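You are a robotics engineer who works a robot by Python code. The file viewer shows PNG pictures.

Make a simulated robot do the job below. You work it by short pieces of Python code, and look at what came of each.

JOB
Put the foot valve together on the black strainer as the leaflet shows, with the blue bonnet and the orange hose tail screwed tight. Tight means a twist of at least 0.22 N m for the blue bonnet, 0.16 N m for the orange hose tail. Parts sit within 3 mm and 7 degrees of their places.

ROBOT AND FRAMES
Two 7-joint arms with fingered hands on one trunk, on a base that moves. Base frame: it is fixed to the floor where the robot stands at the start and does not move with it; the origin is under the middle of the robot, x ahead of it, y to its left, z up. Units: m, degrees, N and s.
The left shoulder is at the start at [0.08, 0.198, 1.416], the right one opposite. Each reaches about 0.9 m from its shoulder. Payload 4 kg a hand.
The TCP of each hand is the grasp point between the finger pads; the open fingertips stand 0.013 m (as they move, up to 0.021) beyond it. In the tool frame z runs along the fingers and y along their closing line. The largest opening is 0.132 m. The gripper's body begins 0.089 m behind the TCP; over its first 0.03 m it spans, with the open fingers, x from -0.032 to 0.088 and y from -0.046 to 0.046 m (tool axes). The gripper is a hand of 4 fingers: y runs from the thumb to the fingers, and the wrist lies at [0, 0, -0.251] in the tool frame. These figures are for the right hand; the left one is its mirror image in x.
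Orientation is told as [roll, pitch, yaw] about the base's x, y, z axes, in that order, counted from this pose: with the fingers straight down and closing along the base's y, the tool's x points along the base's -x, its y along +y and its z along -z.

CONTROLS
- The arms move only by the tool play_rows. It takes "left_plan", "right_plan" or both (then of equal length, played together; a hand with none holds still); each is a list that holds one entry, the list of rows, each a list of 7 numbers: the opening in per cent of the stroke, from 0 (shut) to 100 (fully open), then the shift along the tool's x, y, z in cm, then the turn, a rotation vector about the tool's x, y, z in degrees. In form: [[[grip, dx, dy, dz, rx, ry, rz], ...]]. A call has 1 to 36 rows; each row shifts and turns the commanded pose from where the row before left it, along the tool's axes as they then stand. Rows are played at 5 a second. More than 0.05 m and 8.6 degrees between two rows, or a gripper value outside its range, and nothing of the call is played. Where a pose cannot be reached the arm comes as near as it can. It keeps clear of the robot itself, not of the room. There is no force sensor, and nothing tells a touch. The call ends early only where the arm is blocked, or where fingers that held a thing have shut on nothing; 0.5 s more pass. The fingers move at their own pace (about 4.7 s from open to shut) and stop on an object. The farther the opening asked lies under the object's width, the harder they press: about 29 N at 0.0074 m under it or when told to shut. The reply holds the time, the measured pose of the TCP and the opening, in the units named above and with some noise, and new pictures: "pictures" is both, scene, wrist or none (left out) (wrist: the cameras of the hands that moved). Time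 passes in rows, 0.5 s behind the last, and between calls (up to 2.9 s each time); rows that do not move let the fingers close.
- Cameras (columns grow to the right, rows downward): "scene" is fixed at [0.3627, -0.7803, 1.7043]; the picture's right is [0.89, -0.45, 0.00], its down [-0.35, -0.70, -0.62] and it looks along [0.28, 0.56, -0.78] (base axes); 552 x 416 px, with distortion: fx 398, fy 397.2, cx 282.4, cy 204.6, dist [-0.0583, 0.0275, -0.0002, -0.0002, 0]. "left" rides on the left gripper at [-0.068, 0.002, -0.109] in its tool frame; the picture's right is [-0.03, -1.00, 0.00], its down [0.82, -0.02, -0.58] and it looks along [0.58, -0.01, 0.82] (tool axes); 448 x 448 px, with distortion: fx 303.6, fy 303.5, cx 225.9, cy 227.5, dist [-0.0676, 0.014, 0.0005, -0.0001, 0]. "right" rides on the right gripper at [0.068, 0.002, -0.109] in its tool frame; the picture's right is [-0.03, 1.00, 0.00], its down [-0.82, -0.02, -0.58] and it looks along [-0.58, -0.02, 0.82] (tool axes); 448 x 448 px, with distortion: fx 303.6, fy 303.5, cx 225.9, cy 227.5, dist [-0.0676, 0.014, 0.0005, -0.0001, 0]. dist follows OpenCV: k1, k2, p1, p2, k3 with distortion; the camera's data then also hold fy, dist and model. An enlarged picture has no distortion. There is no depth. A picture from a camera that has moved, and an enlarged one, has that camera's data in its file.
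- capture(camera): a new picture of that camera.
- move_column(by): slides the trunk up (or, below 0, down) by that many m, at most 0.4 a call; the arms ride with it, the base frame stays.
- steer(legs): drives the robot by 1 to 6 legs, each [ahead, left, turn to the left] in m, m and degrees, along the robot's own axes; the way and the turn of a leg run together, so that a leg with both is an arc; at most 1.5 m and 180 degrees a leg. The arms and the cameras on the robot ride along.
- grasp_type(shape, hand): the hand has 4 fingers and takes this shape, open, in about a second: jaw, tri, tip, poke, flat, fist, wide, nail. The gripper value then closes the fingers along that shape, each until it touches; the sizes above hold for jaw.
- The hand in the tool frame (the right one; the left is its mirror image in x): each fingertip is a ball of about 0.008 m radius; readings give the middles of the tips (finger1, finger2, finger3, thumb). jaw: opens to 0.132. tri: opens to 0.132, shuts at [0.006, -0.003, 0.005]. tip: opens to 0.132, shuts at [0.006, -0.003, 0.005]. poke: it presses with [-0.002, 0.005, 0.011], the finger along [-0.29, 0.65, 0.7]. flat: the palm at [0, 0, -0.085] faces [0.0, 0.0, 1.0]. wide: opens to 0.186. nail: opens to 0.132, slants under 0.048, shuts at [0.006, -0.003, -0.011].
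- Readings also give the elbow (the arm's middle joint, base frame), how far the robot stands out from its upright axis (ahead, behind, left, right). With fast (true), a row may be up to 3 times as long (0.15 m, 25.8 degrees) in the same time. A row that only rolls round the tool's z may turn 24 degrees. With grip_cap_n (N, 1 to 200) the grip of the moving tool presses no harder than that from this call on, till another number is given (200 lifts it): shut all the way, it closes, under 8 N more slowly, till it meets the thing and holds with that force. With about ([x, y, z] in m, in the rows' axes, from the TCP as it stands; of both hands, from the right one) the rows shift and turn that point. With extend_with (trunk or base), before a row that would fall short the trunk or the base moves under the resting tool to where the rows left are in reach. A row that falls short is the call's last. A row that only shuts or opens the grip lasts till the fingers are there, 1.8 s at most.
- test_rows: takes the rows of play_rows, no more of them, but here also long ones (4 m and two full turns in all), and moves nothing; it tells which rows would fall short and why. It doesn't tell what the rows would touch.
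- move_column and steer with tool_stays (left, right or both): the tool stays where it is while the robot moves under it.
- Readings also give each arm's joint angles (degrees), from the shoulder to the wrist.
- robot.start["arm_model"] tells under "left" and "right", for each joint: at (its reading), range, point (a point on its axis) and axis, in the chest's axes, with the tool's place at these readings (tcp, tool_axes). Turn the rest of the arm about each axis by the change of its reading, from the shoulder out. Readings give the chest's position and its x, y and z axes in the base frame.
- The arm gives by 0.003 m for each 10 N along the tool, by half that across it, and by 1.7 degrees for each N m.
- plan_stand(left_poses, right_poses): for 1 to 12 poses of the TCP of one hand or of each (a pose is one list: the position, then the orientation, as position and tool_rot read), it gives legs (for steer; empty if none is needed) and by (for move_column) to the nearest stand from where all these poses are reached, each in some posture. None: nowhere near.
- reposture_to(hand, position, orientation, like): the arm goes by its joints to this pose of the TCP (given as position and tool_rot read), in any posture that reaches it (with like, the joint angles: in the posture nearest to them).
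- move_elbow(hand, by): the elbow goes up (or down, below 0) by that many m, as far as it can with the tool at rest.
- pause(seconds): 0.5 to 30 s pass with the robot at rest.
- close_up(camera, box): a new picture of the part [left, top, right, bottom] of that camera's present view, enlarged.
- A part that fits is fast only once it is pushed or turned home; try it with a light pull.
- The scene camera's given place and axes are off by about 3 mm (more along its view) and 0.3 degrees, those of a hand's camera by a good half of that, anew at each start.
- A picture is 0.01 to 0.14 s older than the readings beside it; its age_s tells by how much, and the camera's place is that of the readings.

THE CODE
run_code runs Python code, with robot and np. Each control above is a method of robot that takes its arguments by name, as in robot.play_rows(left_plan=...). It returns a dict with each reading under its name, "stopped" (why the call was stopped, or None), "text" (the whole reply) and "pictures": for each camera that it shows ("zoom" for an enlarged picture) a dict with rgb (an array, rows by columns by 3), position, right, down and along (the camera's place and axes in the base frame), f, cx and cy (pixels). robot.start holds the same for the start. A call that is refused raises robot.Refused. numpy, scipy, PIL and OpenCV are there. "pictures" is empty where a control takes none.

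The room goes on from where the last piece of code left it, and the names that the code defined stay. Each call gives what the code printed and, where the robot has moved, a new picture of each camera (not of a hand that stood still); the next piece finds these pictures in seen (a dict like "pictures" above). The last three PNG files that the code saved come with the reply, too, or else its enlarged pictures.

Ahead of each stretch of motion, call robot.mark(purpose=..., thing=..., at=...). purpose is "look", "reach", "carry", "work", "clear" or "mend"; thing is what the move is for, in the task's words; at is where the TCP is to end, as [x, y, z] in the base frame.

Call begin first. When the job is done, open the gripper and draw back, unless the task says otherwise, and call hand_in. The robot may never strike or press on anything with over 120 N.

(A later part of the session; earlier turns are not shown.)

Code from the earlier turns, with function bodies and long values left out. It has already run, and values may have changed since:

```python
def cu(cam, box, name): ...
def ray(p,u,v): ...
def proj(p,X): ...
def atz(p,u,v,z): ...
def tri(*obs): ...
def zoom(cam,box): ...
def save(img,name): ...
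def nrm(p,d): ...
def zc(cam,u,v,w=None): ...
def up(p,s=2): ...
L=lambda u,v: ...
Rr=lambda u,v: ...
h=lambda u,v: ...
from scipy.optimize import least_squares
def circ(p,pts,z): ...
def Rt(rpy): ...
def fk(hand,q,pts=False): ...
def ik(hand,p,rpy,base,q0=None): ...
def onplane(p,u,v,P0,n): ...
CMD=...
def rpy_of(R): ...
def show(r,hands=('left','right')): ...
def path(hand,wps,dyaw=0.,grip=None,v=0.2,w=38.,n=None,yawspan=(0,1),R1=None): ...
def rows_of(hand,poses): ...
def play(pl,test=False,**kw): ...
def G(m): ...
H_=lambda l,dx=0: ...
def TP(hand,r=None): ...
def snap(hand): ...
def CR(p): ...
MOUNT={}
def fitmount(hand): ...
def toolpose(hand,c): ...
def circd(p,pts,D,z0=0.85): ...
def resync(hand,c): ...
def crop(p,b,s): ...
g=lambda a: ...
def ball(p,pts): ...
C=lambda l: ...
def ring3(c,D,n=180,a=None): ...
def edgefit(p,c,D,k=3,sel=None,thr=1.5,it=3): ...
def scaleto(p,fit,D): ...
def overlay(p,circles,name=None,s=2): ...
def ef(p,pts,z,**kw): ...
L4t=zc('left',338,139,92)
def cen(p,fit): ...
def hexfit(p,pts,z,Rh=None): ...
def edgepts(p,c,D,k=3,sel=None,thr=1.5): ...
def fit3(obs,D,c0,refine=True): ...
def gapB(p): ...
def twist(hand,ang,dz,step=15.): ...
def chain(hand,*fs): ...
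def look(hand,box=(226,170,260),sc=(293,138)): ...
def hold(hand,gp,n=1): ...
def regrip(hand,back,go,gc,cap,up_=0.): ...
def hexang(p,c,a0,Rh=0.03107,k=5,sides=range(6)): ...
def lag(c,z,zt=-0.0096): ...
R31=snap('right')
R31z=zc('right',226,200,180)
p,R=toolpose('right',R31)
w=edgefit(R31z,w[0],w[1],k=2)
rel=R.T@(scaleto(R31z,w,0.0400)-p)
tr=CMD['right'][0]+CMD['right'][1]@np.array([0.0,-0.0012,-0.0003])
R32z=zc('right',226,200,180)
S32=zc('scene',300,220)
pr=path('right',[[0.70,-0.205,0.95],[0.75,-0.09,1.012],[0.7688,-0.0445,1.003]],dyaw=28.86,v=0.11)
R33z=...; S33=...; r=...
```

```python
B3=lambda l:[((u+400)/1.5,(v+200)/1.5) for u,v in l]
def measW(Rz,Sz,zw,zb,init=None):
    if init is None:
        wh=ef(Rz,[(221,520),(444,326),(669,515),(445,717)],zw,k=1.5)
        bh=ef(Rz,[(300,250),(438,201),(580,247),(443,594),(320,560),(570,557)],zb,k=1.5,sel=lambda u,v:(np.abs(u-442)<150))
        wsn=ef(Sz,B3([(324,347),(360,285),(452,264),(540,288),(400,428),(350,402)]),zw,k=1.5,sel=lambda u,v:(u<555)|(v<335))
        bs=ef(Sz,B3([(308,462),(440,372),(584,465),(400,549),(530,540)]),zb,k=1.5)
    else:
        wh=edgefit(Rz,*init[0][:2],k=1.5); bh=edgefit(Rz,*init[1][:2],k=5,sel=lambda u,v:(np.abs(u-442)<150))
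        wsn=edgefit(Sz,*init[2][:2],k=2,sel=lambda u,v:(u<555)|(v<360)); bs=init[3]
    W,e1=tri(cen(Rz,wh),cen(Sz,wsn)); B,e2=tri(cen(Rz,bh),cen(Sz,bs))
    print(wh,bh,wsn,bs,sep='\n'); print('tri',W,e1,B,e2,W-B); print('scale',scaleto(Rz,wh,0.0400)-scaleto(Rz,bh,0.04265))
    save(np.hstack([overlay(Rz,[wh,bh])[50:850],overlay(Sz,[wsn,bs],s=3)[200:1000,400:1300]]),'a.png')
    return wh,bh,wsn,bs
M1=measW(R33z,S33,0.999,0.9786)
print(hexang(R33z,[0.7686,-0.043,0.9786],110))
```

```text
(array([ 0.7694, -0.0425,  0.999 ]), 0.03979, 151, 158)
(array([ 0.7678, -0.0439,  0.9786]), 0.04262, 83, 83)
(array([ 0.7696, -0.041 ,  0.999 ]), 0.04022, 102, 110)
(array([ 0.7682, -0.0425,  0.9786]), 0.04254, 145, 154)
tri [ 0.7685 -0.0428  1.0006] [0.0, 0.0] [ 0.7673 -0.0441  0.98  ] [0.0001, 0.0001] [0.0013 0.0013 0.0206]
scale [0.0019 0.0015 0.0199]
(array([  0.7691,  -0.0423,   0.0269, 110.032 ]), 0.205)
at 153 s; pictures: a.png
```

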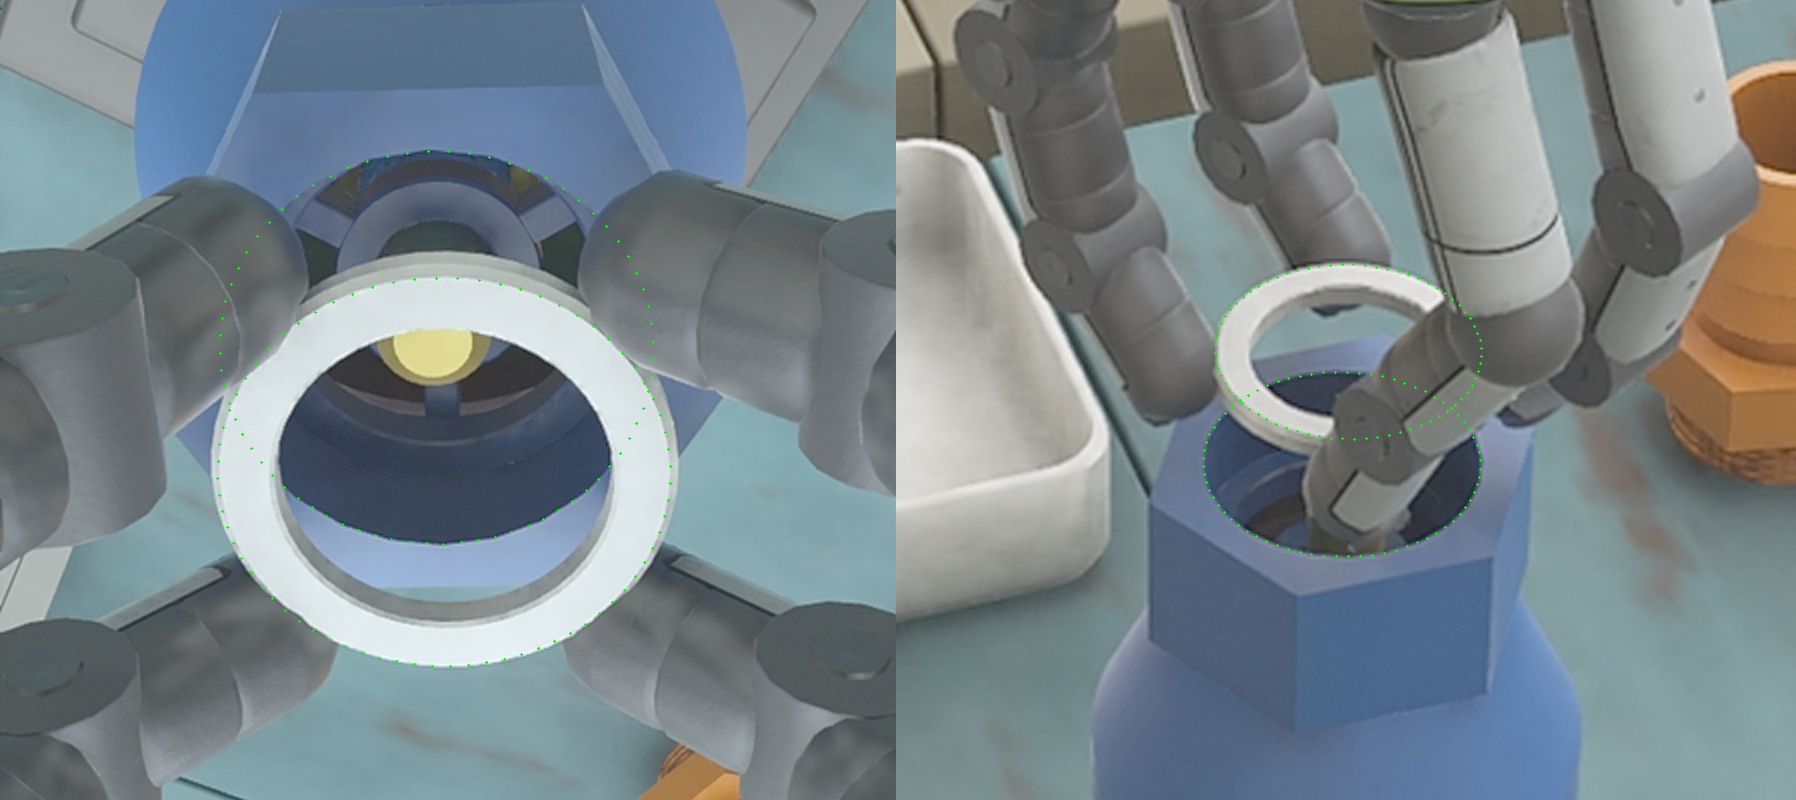

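```python
d=np.array([-0.0015,-0.0014,-0.0073])
r=play({'right':path('right',[CMD['right'][0]+d],n=3)})
R34=snap('right'); R34z=zc('right',226,190,180); S34=zc('scene',293,128)
def carry(c,a,b): return b['position']+CR(b)@CR(a).T@(c-a['position'])
M2=measW(R34z,S34,0,0,init=[(carry(M1[0][0],R33z,R34z),M1[0][1]),(carry(M1[1][0]-d,R33z,R34z),M1[1][1]),(M1[2][0]+d,M1[2][1]),M1[3]])
```

```text
stopped: None t 154.4
right [0.7674, -0.0447, 0.9943] [-0.1, -0.1, 19.6] gap 0.0224 q [-44.0, 16.6, 28.1, 66.9, 122.1, 145.1, 41.3] | cmd [ 0.7673 -0.0459  0.9957] [ 0.  0. 20.]
(array([ 0.769 , -0.0454,  0.9921]), 0.04003, 141, 142)
(array([ 0.7691, -0.0444,  0.979 ]), 0.04229, 59, 70)
(array([ 0.7682, -0.0427,  0.9917]), 0.04061, 104, 109)
(array([ 0.7682, -0.0425,  0.9786]), 0.04254, 145, 154)
tri [ 0.7667 -0.046   0.9951] [0.0005, 0.0005] [ 0.7674 -0.0448  0.981 ] [0.0006, 0.0006] [-0.0007 -0.0012  0.0141]
scale [-0.0007 -0.0011  0.0142]
at 154 s; pictures: scene, right, a.png
```

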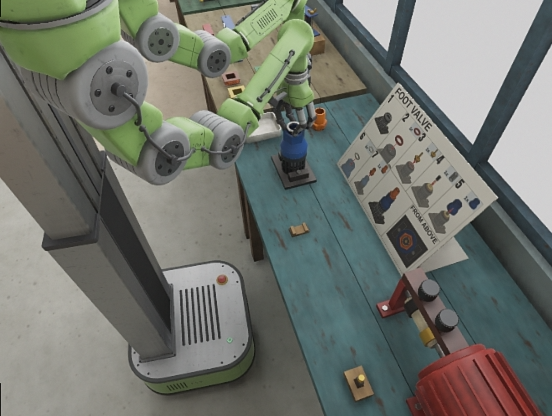

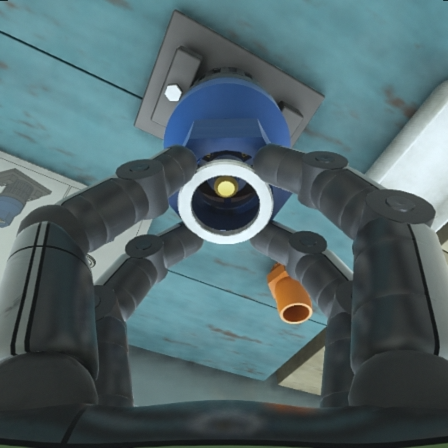

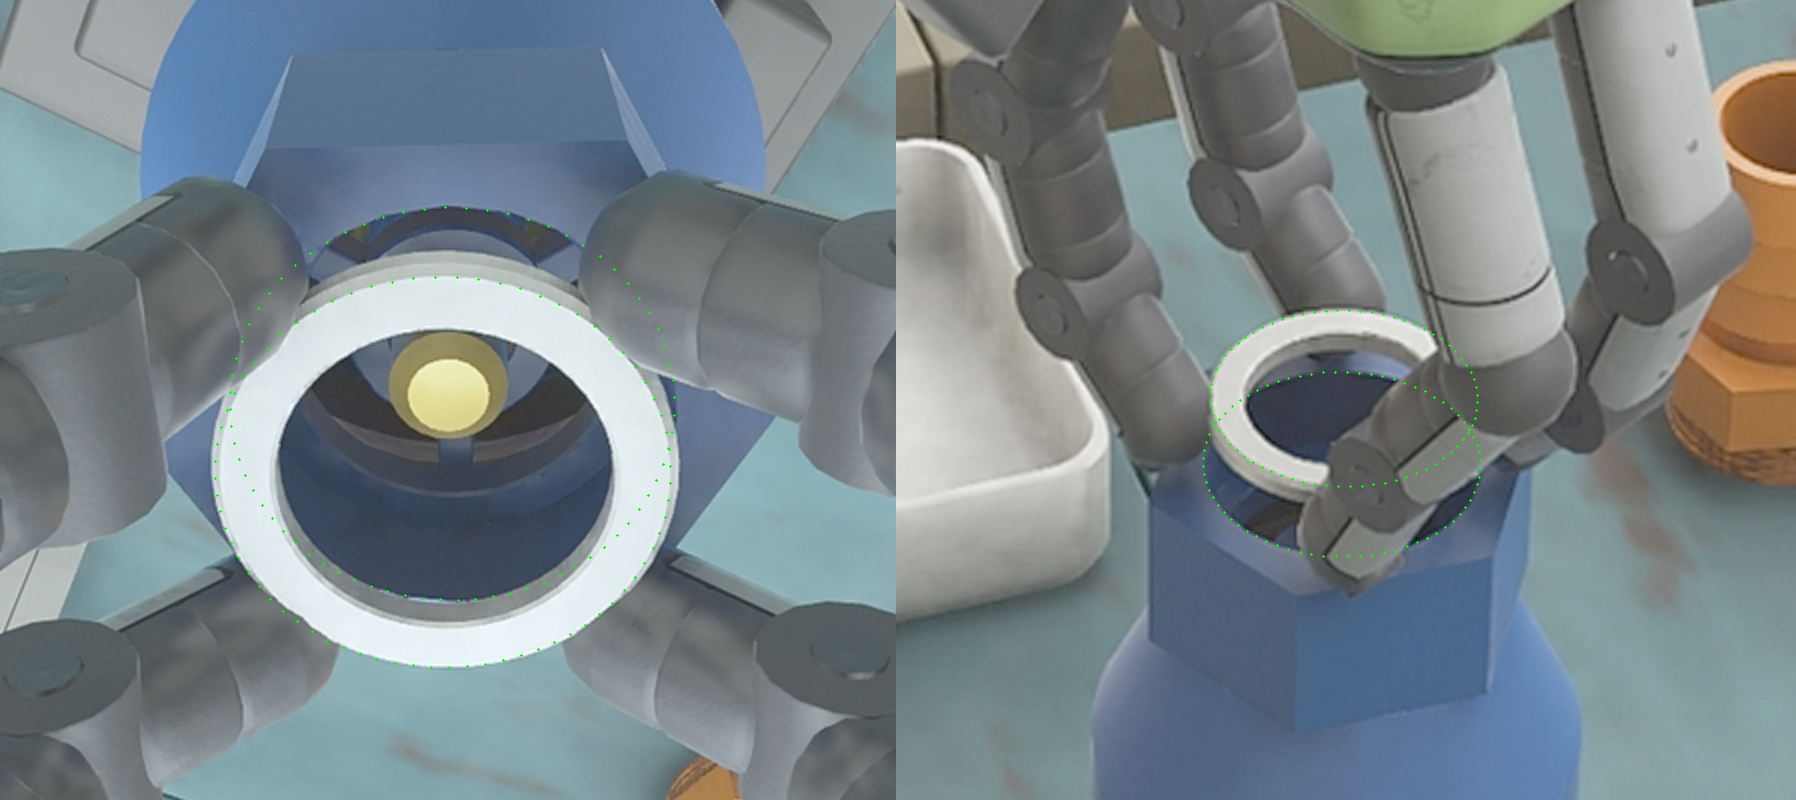

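```python
d=np.array([0.0004,0.0009,-0.0006])
r=play({'right':path('right',[CMD['right'][0]+d],n=2)})
R35=snap('right'); R35z=zc('right',226,190,180); S35=zc('scene',293,128)
M3=measW(R35z,S35,0,0,init=[(carry(M2[0][0],R34z,R35z),M2[0][1]),(carry(M2[1][0]-d,R34z,R35z),M2[1][1]),(M2[2][0]+d,M2[2][1]),M1[3]])
```

```text
stopped: None t 155.3
right [0.7695, -0.0443, 0.9929] [-0.1, -0.1, 19.6] gap 0.0231 q [-44.1, 16.9, 27.7, 66.8, 122.4, 144.7, 41.7] | cmd [ 0.7677 -0.045   0.9951] [ 0.  0. 20.]
(array([ 0.7698, -0.0432,  0.9905]), 0.04003, 119, 121)
(array([ 0.7693, -0.0435,  0.978 ]), 0.04252, 63, 74)
(array([ 0.7696, -0.0417,  0.9911]), 0.04222, 77, 99)
(array([ 0.7682, -0.0425,  0.9786]), 0.04254, 145, 154)
tri [ 0.7685 -0.0437  0.9928] [0.0001, 0.0001] [ 0.7678 -0.0438  0.9799] [0.0004, 0.0004] [0.0006 0.0002 0.0129]
scale [0.0003 0.0002 0.013 ]
at 155 s; pictures: scene, a.png
```

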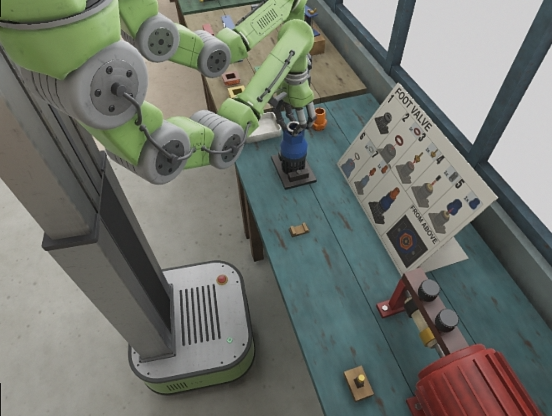

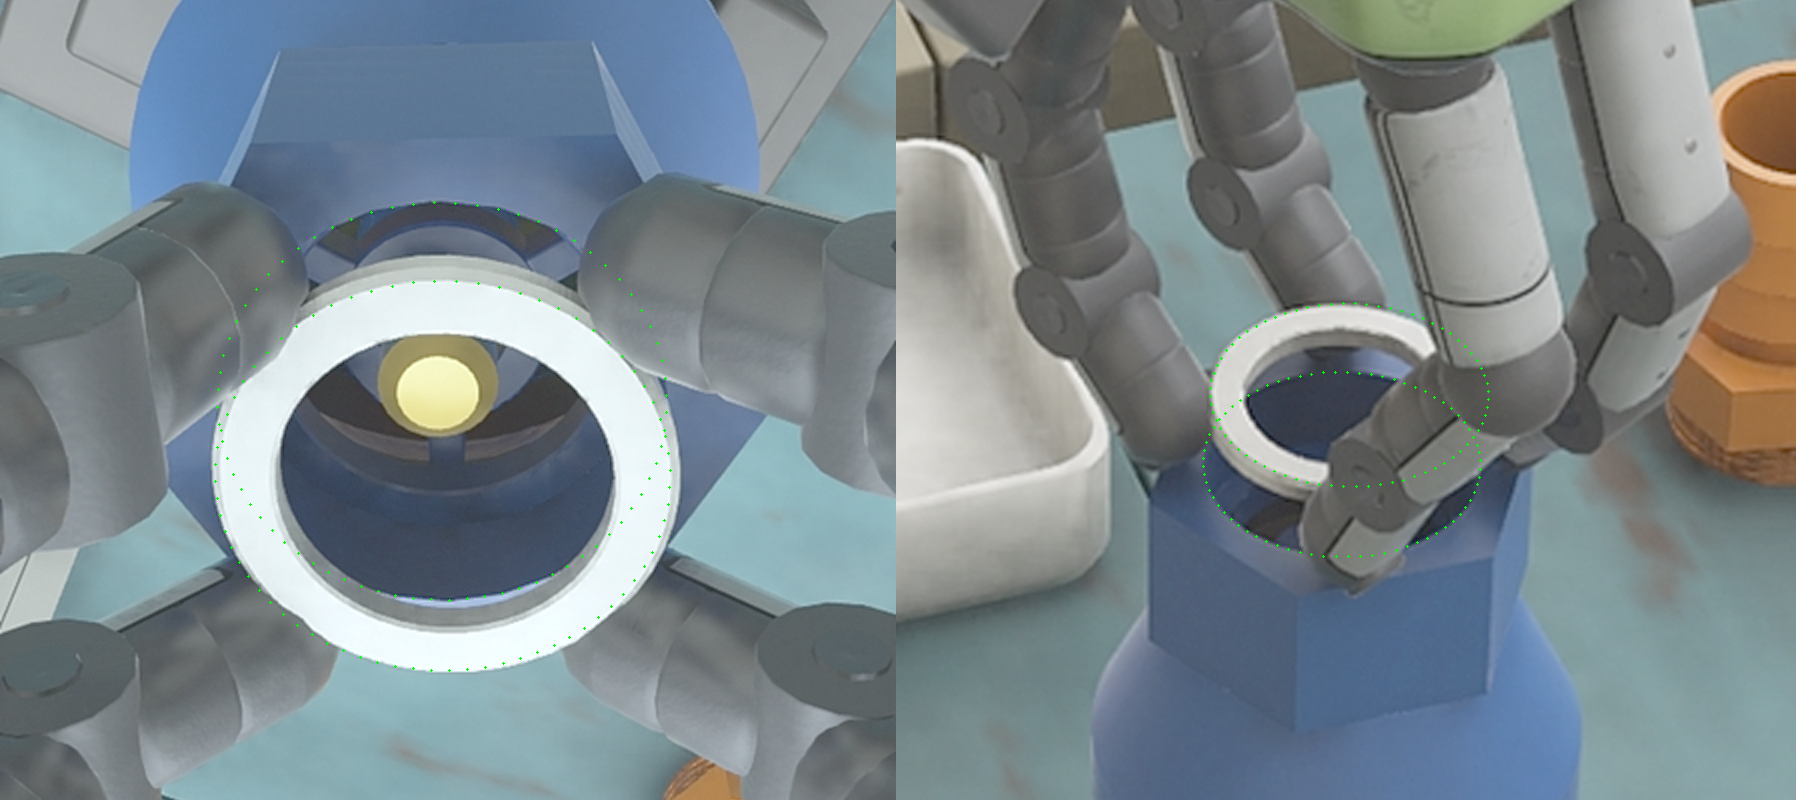

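```python
r=play({'right':hold('right',G(0.036))})
R36=snap('right'); R36z=zc('right',226,190,180); S36=zc('scene',293,128)
save(np.hstack([g(up(R36z))[50:850],g(up(S36,3))[200:1000,400:1300]]),'a.png')
```

```text
stopped: None t 156.7
right [0.7695, -0.0443, 0.9927] [-0.1, -0.1, 19.6] gap 0.0365 q [-44.1, 16.9, 27.7, 66.8, 122.4, 144.6, 41.7] | cmd [ 0.7677 -0.045   0.9951] [ 0.  0. 20.]
at 157 s; pictures: scene, right, a.png
```

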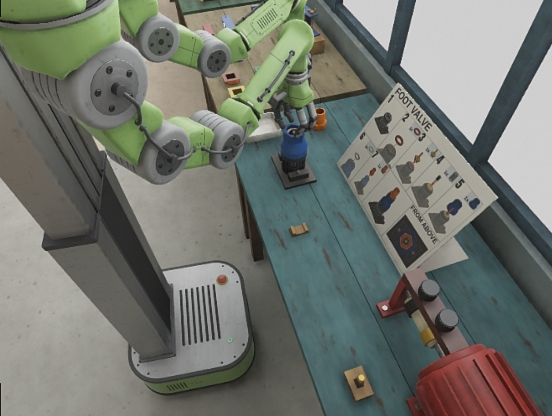

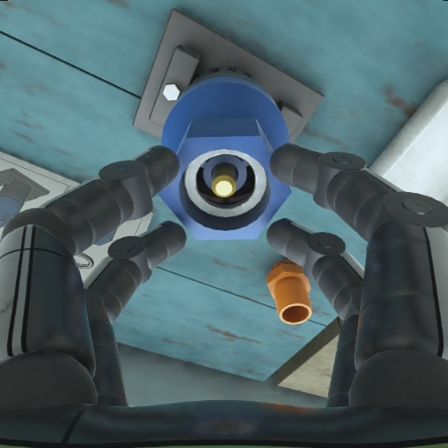

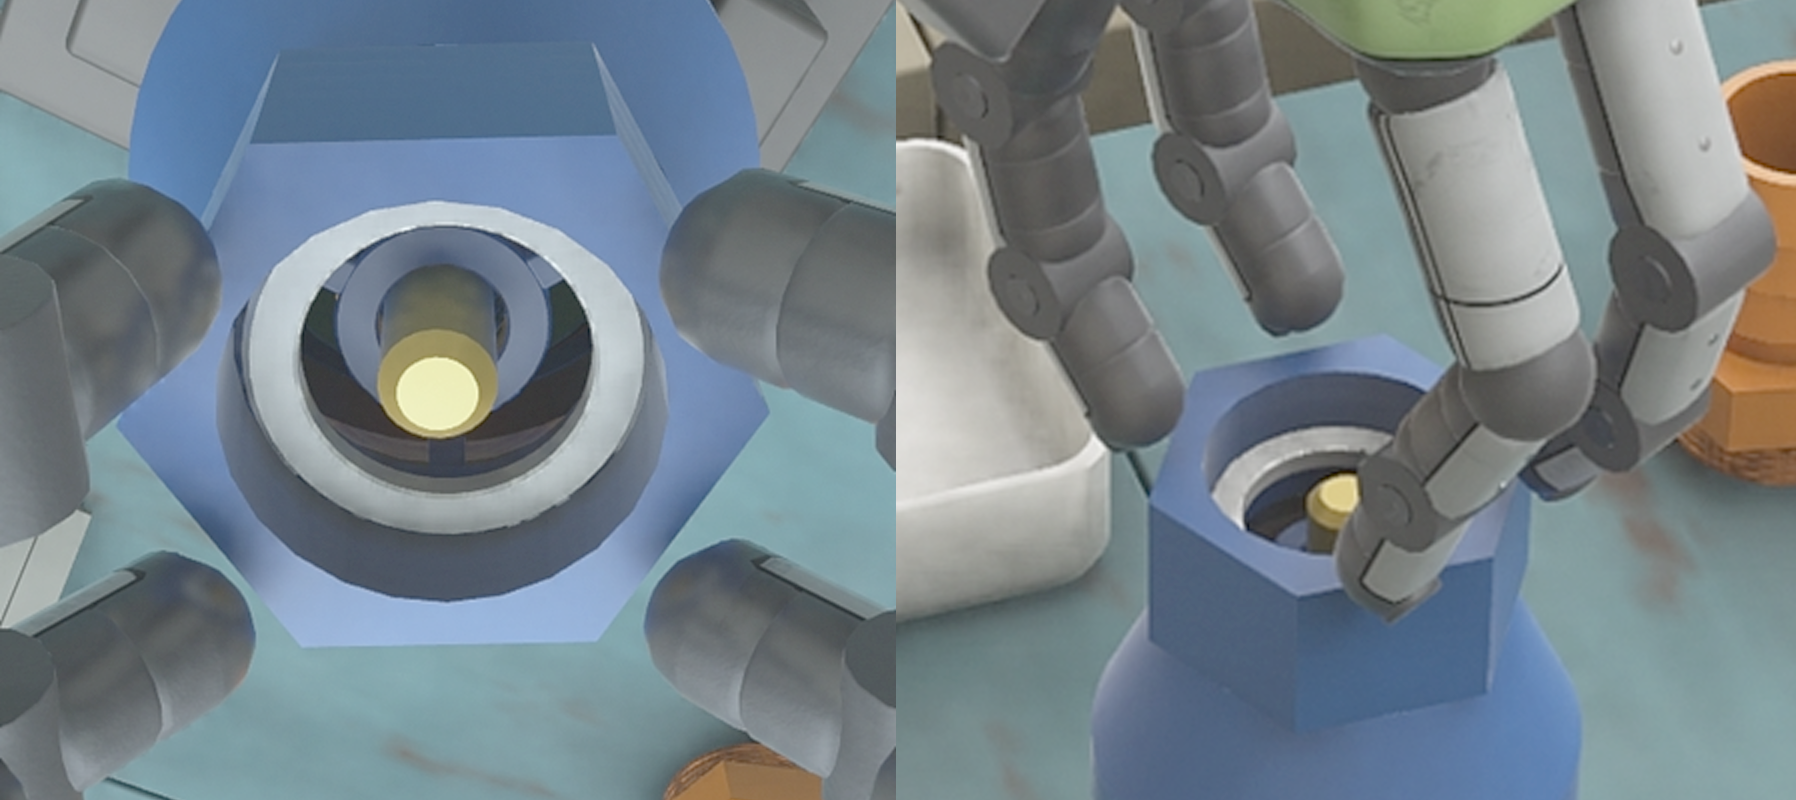

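```python
w=ef(R36z,[(249,410),(446,583),(643,405),(320,535),(575,530),(275,330)],0.967,k=1.5); print('washer top below bore rim',scaleto(R36z,w,0.040)-carry(scaleto(R35z,M3[1],0.04265),R35z,R36z))
robot.mark(purpose='reach',thing='orange hose tail',at=[0.934,0.094,0.867])
p0=CMD['right'][0].copy()
pr=path('right',[p0+[-0.002,-0.02,0.018],[0.745,-0.25,1.0],[0.68,-0.46,0.97]],v=0.18,grip=G(0.06))
pl=path('left',[[0.928,0.11,0.945],[0.933,0.094,0.917]],n=len(pr),grip=G(0.042))
r=play({'right':pr,'left':pl},test=True)
if 'short' not in r['text']:
    r=play({'right':pr,'left':pl})
    L8=snap('left'); L8z=zc('left',228,160,180); S37=zc('scene',293,135)
    save(g(up(L8z)),'a.png'); save(g(up(S37)),'b.png')
```

```text
washer top below bore rim [ 0.0022  0.001  -0.0163]
17 every row is in reach
left fingertips at the last pose, as now bent (base frame): [[0.954, 0.061, 0.912], [0.972, 0.092, 0.912], [0.915, 0.126, 0.912], [0.897, 0.095, 0.912]]
right fingertips at the last pose, as now bent (base frame): [[0.655, -0.441, 0.965], [0.689, -0.429, 0.965], [0.707, -0.478, 0.966], [0.672, -0.49, 0.965]]
stopped: None t 161.2
right [0.6821, -0.4592, 0.9709] [-0.1, -0.1, 19.8] gap 0.0598 q [12.1, -14.4, 50.7, 74.0, 124.3, 142.4, -12.8] | cmd [ 0.68 -0.46  0.97] [ 0.  0. 20.]
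left [0.9333, 0.0931, 0.9173] [-0.2, 0.0, -120.4] gap 0.0408 q [14.5, 21.5, 12.5, 66.1, 136.3, 124.6, 106.7] | cmd [0.933 0.094 0.917] [   0.    0. -120.]
at 161 s; pictures: scene, right, left, a.png, b.png
```

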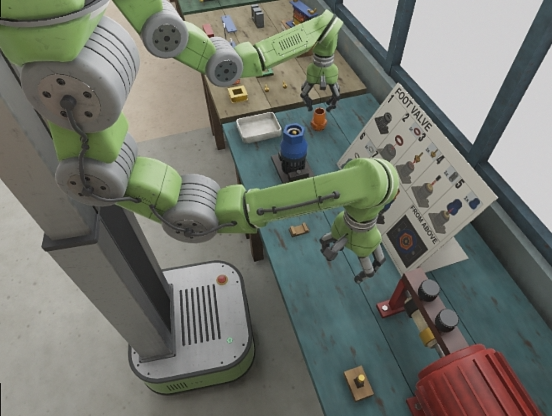

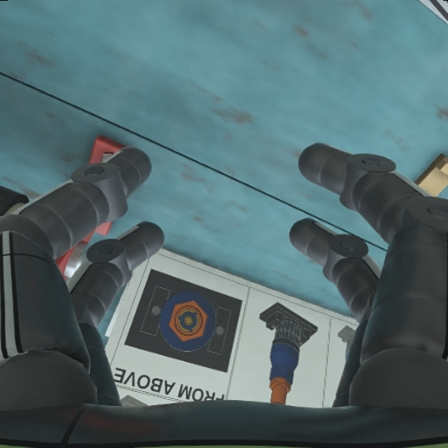

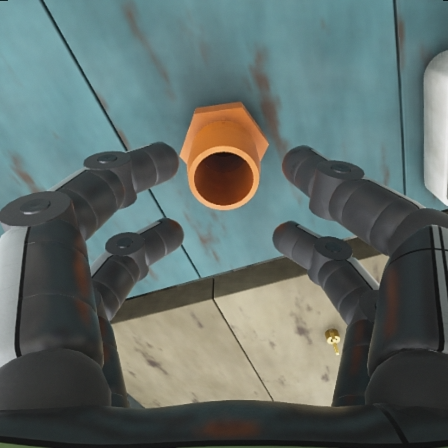

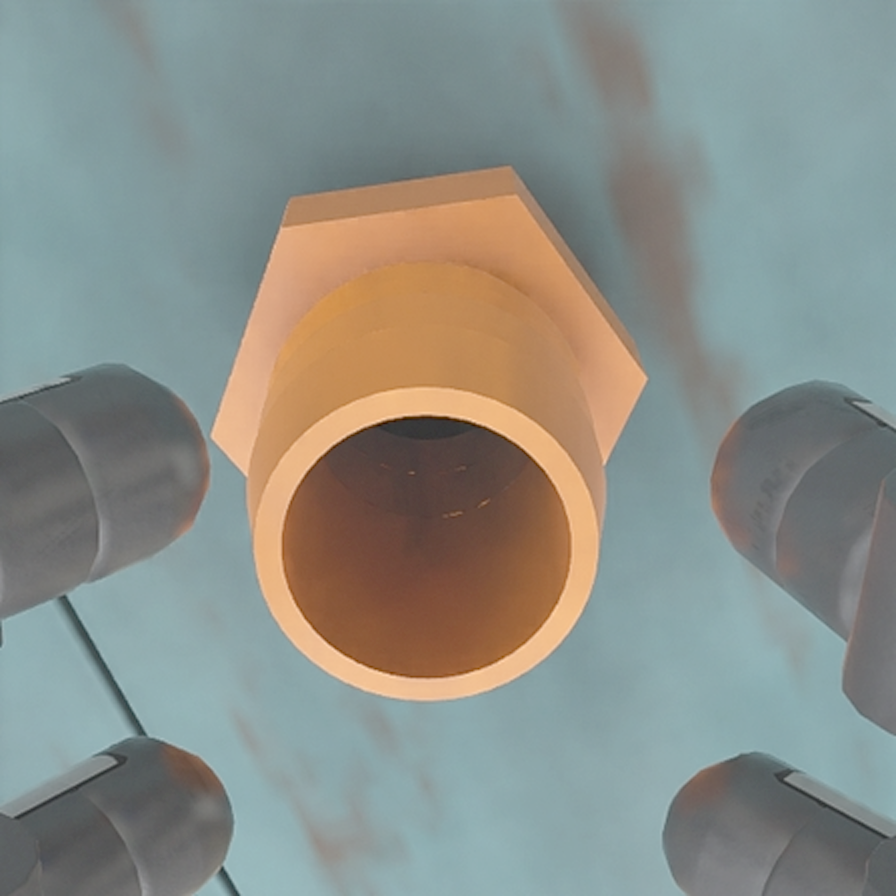

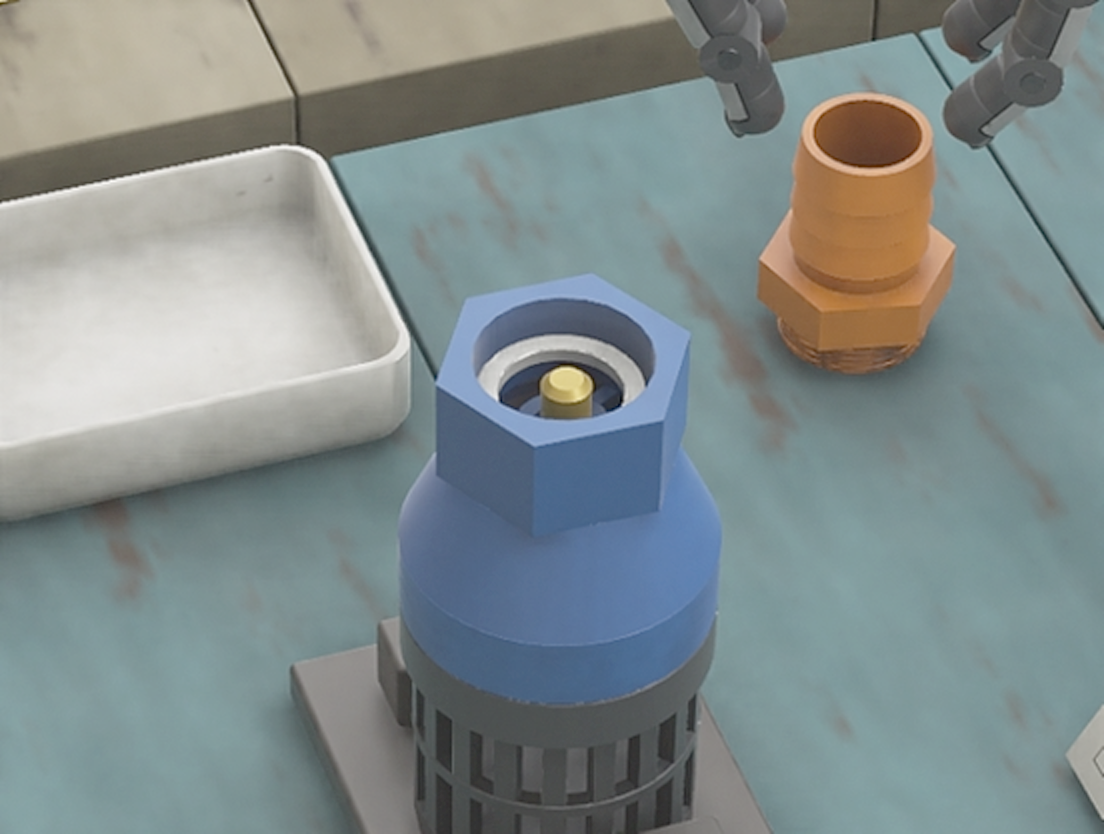

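```python
fitmount('left')
th=ef(L8z,[(253,545),(427,387),(599,545),(427,701)],0.888,k=1.5)
ts=ef(S37,[(802,134),(868,94),(933,136),(868,176)],0.888,k=1.5)
X,e=tri(cen(L8z,th),cen(L4t,ef(L4t,[(1232-896,640),(1490-896,395),(1657-896,550),(1400-896,794)],0.888,k=1.6)),cen(S37,ts))
p,R=toolpose('left',L8); rel=R.T@(scaleto(L8z,th,ts[1])-p); print(th,ts,X,e,rel,R.T@(th[0]-p))
o=MOUNT['left'][0]; F=[]
for pts in ([(110,364),(175,395),(210,460),(190,525)],[(815,381),(745,412),(711,480),(730,540)],[(145,738),(205,762),(234,820),(215,870)],[(750,753),(690,778),(663,835),(680,885)]):
    d,s=ball(L8z,H_(pts)); dt=R.T@d; F.append(o+dt*(0.005-o[2])/dt[2])
FC=np.mean(F,0); print(np.array(F),FC)
rel=(rel+R.T@(th[0]-p))/2; mv=np.array([rel[0]-FC[0],rel[1]-FC[1],rel[2]+0.027-0.005]); print(mv)
assert np.abs(mv[:2]).max()<0.006 and 0.046<mv[2]<0.056
tl=CMD['left'][0]+CMD['left'][1]@mv
pl=path('left',[tl+[0,0,0.036],tl],n=8); pl+=[pl[-1]]+[(pl[-1][0],pl[-1][1],G(0.006))]
r=play({'left':pl},grip_cap_n=16); print(r['left_fingertips'])
L9=snap('left'); L9z=zc('left',228,215,220)
robot.mark(purpose='carry',thing='orange hose tail',at=[0.769,-0.043,1.025])
r=play({'left':path('left',[tl+[-0.002,-0.002,0.03]],n=4)}); print(r['left_fingertips'])
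L10=snap('left'); L10z=zc('left',228,215,220); S38=zc('scene',319,108)
save(np.hstack([g(up(L9z)),g(up(L10z))]),'a.png'); save(g(up(S38)),'b.png')
```

```text
(array([0.9332, 0.0932, 0.888 ]), 0.03508, 180, 180) (array([0.9358, 0.0941, 0.888 ]), 0.03557, 180, 180) [0.9335 0.0928 0.8896] [0.0008, 0.0007, 0.0011] [0.0001 0.0009 0.0289] [-0.0008  0.0009  0.027 ]
[[-0.0191  0.0272  0.005 ]
 [-0.0192 -0.0307  0.005 ]
 [ 0.0174  0.0272  0.005 ]
 [ 0.0179 -0.0311  0.005 ]] [-0.0008 -0.0019  0.005 ]
[0.0004 0.0028 0.0499]
stopped: None t 164.2
left [0.9358, 0.092, 0.8669] [-0.2, 0.0, -120.4] gap 0.0197 q [14.4, 25.2, 5.9, 60.0, 143.8, 111.2, 114.2] | cmd [0.9356 0.0929 0.8671] [   0.    0. -120.]
[[-0.0177, 0.0158, 0.0042], [0.018, 0.0162, 0.0045], [0.0182, -0.0154, 0.004], [-0.0195, -0.0157, 0.0045]]
stopped: None t 165.9
left [0.935, 0.0913, 0.8968] [-0.2, 0.0, -120.4] gap 0.0196 q [14.3, 22.8, 9.9, 65.3, 138.2, 121.4, 108.8] | cmd [0.9336 0.0909 0.8971] [   0.    0. -120.]
[[-0.0177, 0.0158, 0.0042], [0.018, 0.0162, 0.0045], [0.0182, -0.0154, 0.004], [-0.0195, -0.0157, 0.0045]]
at 166 s; pictures: scene, left, a.png, b.png
```

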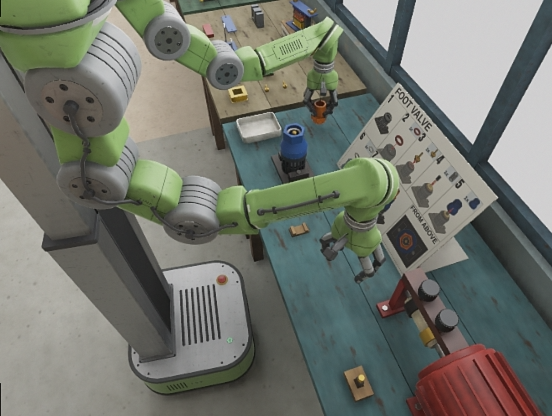

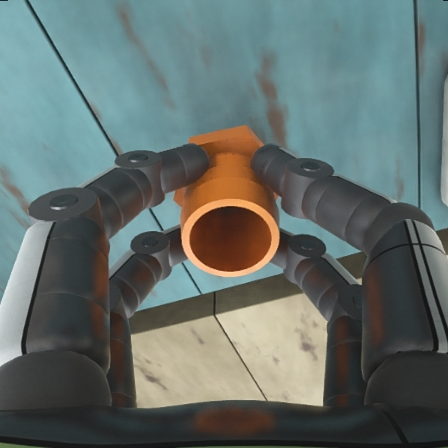

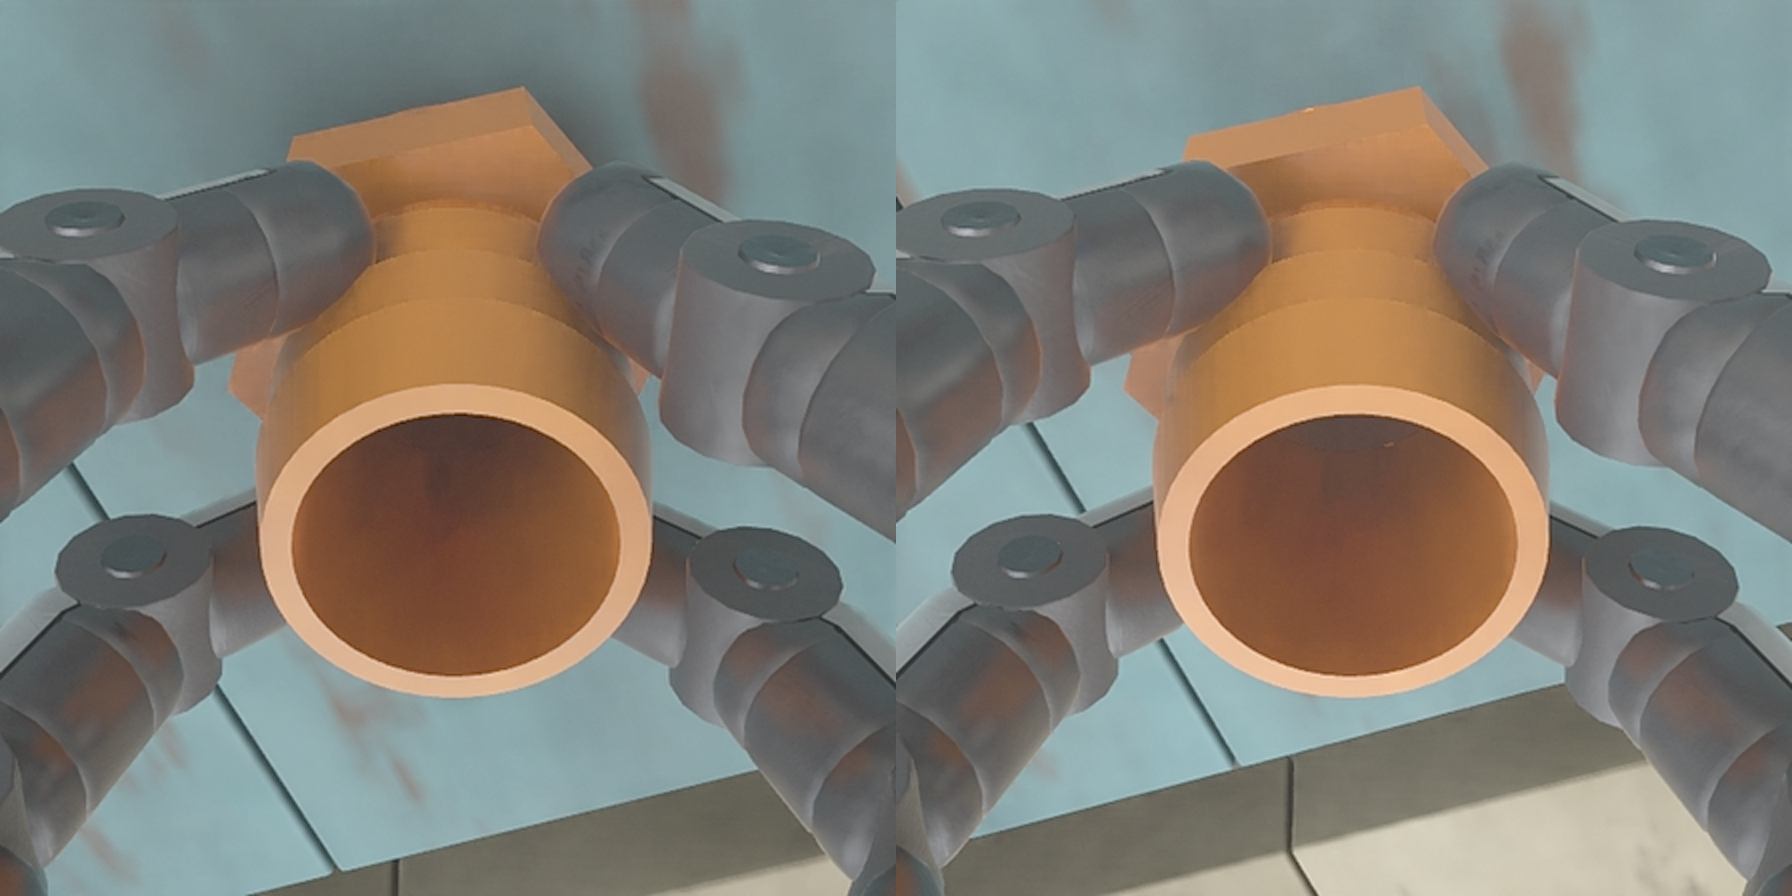

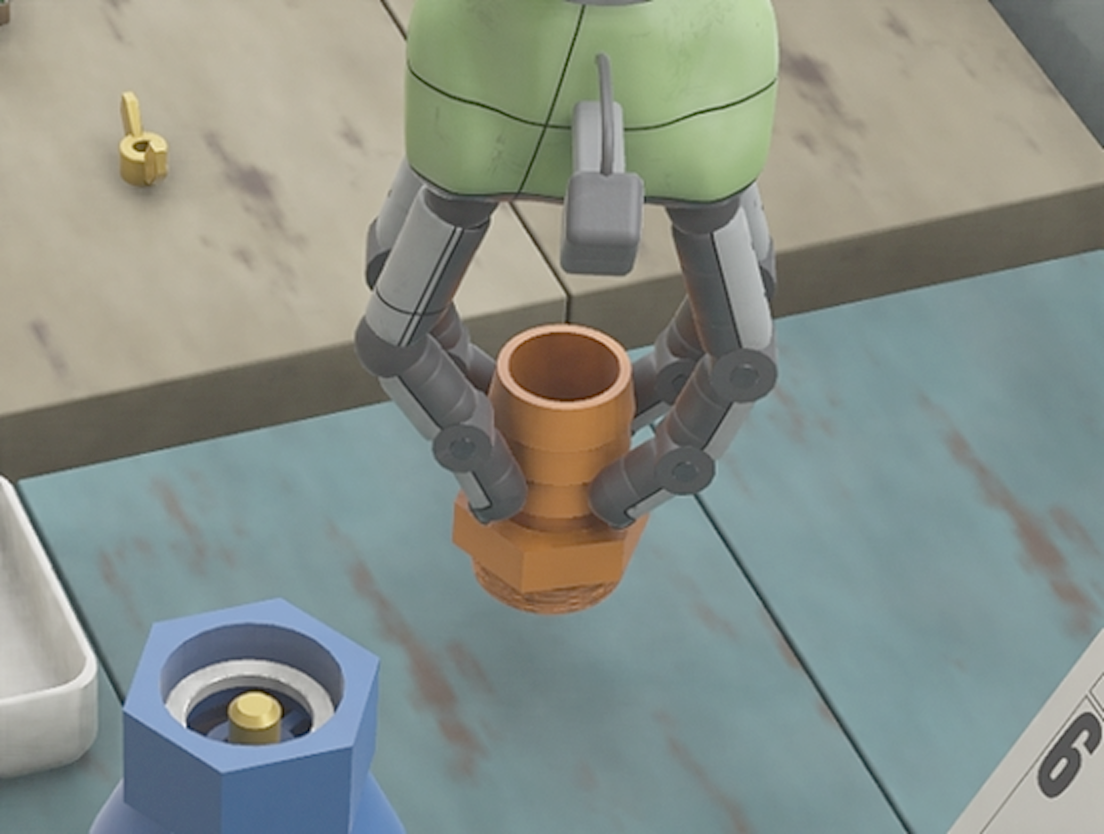

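```python
pl=path('left',[[0.89,0.055,0.995],[0.805,-0.015,1.044],[0.7683,-0.0432,1.034]],dyaw=45,v=0.12)
r=play({'left':pl},test=True)
if 'short' not in r['text']:
    r=play({'left':pl}); print(r["left joints allow a turn about the tool's z of"])
    L11=snap('left'); L11z=zc('left',228,180,220); S39=zc('scene',293,118)
    save(g(up(L11z)),'a.png'); save(g(up(S39)),'b.png')
```

```text
16 every row is in reach
left fingertips at the last pose, as now bent (base frame): [[0.789, -0.056, 1.03], [0.78, -0.021, 1.03], [0.749, -0.029, 1.03], [0.758, -0.065, 1.029]]
stopped: None t 169.6
left [0.7709, -0.0428, 1.0333] [-0.2, 0.0, -75.4] gap 0.0202 q [-8.0, -27.0, 72.9, 71.0, 109.1, 160.3, 146.9] | cmd [ 0.7683 -0.0432  1.034 ] [  0.   0. -75.]
[330.0, -20.0]
at 170 s; pictures: scene, left, a.png, b.png
```

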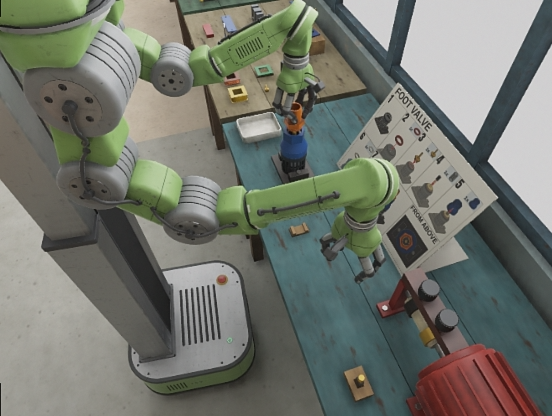

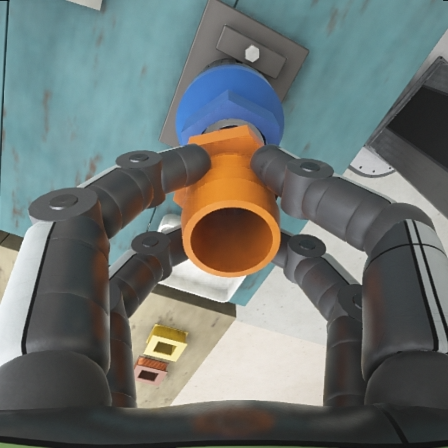

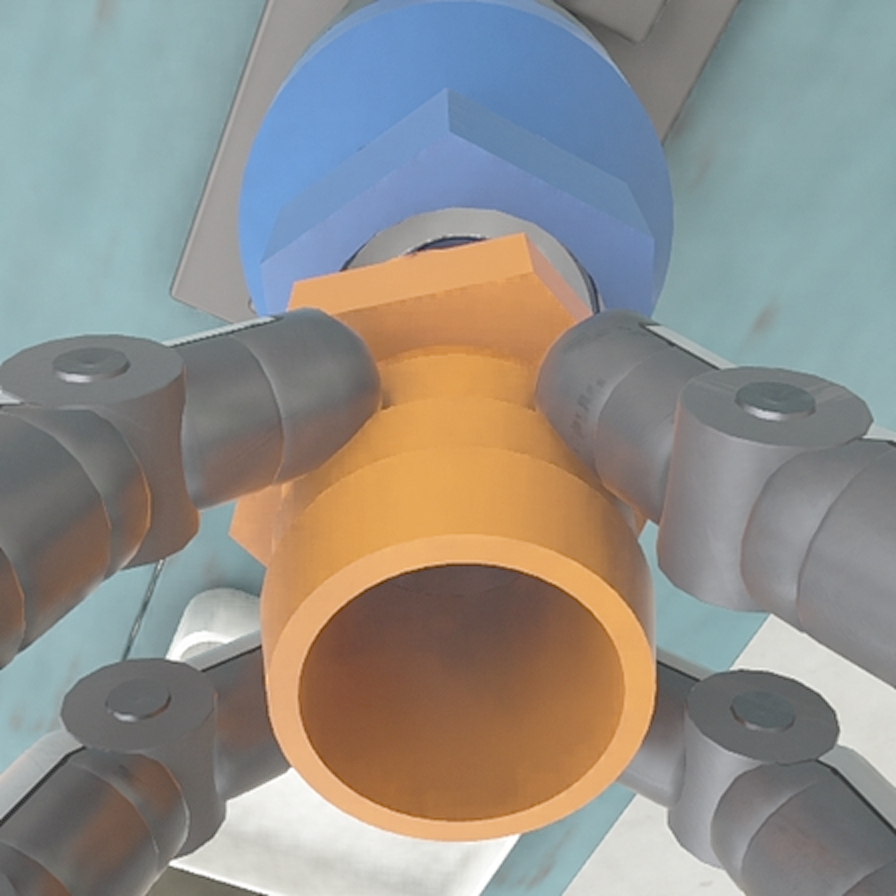

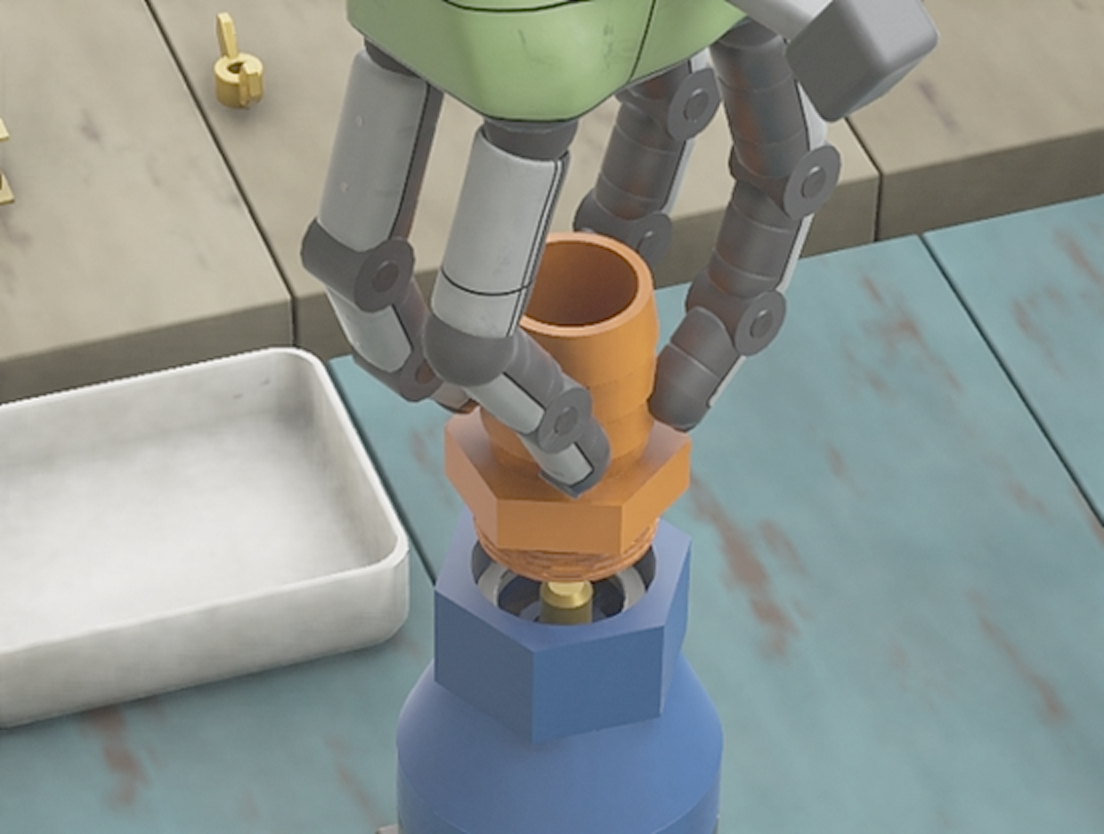

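```python
def hex3(obs,Rh,c0,a0):
    def res(x):
        out=[]
        for p,k,dz,u,v in obs:
            a=np.radians(x[3]+60*k); X=x[:3]+[Rh*np.cos(a),Rh*np.sin(a),dz]; o,d=ray(p,*h(u,v)); out+=list(np.cross(X-o,d)*1e3)
        return out
    s=least_squares(res,np.r_[c0,a0],x_scale=[1e-3]*3+[1]); return s.x,np.abs(s.fun).max().round(2)
Bx=hex3([(L11z,3,0,450,131),(L11z,4,0,262,264),(L11z,2,0,655,238),(S39,1,0,435,591),(S39,2,0,535,652),(S39,3,0,664,627),(S39,4,0,692,540)],0.03107,[0.768,-0.043,0.979],110)
print([tri((L11z,*h(*a)),(S39,*h(*b))) for a,b in [((532,272),(622,506)),((525,233),(620,555))]])
Tx=hex3([(L11z,4,0,532,272),(L11z,0,0,230,533),(L11z,5,-0.0152,294,282),(S39,2,0,445,425),(S39,3,0,497,502),(S39,4,0,622,506),(S39,5,0,691,435)],0.0283,[0.768,-0.043,1.01],24)
th=ef(L11z,[(268,690),(460,534),(656,685),(462,841)],1.056,k=1.5)
ts=ef(S39,[(548,236),(580,233),(652,282),(575,335),(520,322)],1.056,k=1.5,sel=lambda u,v:u>545)
T,e=tri(cen(L11z,th),cen(S39,ts))
print(Bx,Tx,T,e,th,ts,scaleto(L11z,th,0.0355)); print('hex-bore',Tx[0][:3]-Bx[0][:3],'top-hex',T-Tx[0][:3])
print('thread bottom',[circ(S39,H_([(478,540),(510,570),(567,582),(625,570),(656,535)]),z) for z in (0.985,0.988,0.991)])
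```

```text
[(array([ 0.7669, -0.071 ,  1.0171]), [0.0001, 0.0001]), (array([ 0.7669, -0.071 ,  1.0032]), [0.0, 0.0])]
(array([  0.7664,  -0.0458,   0.9811, 109.8598]), np.float64(0.67)) (array([ 0.7675, -0.0436,  1.0176, 28.8226]), np.float64(1.17)) [ 0.7672 -0.0436  1.0577] [0.0006, 0.0006] (array([ 0.7671, -0.043 ,  1.056 ]), 0.03559, 176, 177) (array([ 0.7684, -0.0407,  1.056 ]), 0.03625, 92, 101) [ 0.7671 -0.0432  1.0562]
hex-bore [0.001  0.0022 0.0364] top-hex [-0.0002 -0.      0.0401]
thread bottom [(array([ 0.7718, -0.0366,  0.985 ]), np.float64(0.0425), np.float64(0.0002)), (array([ 0.7701, -0.0397,  0.988 ]), np.float64(0.0423), np.float64(0.0002)), (array([ 0.7684, -0.0428,  0.991 ]), np.float64(0.0422), np.float64(0.0002))]
at 170 s; pictures: none, as the robot has not moved
```

```python
d=np.array([-0.0011,-0.0021,-0.0065]); tl=CMD['left'][0]+d
r=play({'left':path('left',[tl+[0,0,0.003],tl],n=4)})
L12=snap('left'); L12z=zc('left',228,180,220); S40=zc('scene',293,118)
save(g(up(L12z)),'a.png'); save(g(up(S40)),'b.png')
```

```text
stopped: None t 170.9
left [0.7681, -0.045, 1.0264] [-0.2, 0.1, -75.4] gap 0.0201 q [-8.5, -26.5, 70.7, 72.5, 110.1, 159.3, 148.3] | cmd [ 0.7672 -0.0453  1.0275] [  0.   0. -75.]
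at 171 s; pictures: scene, left, a.png, b.png
```

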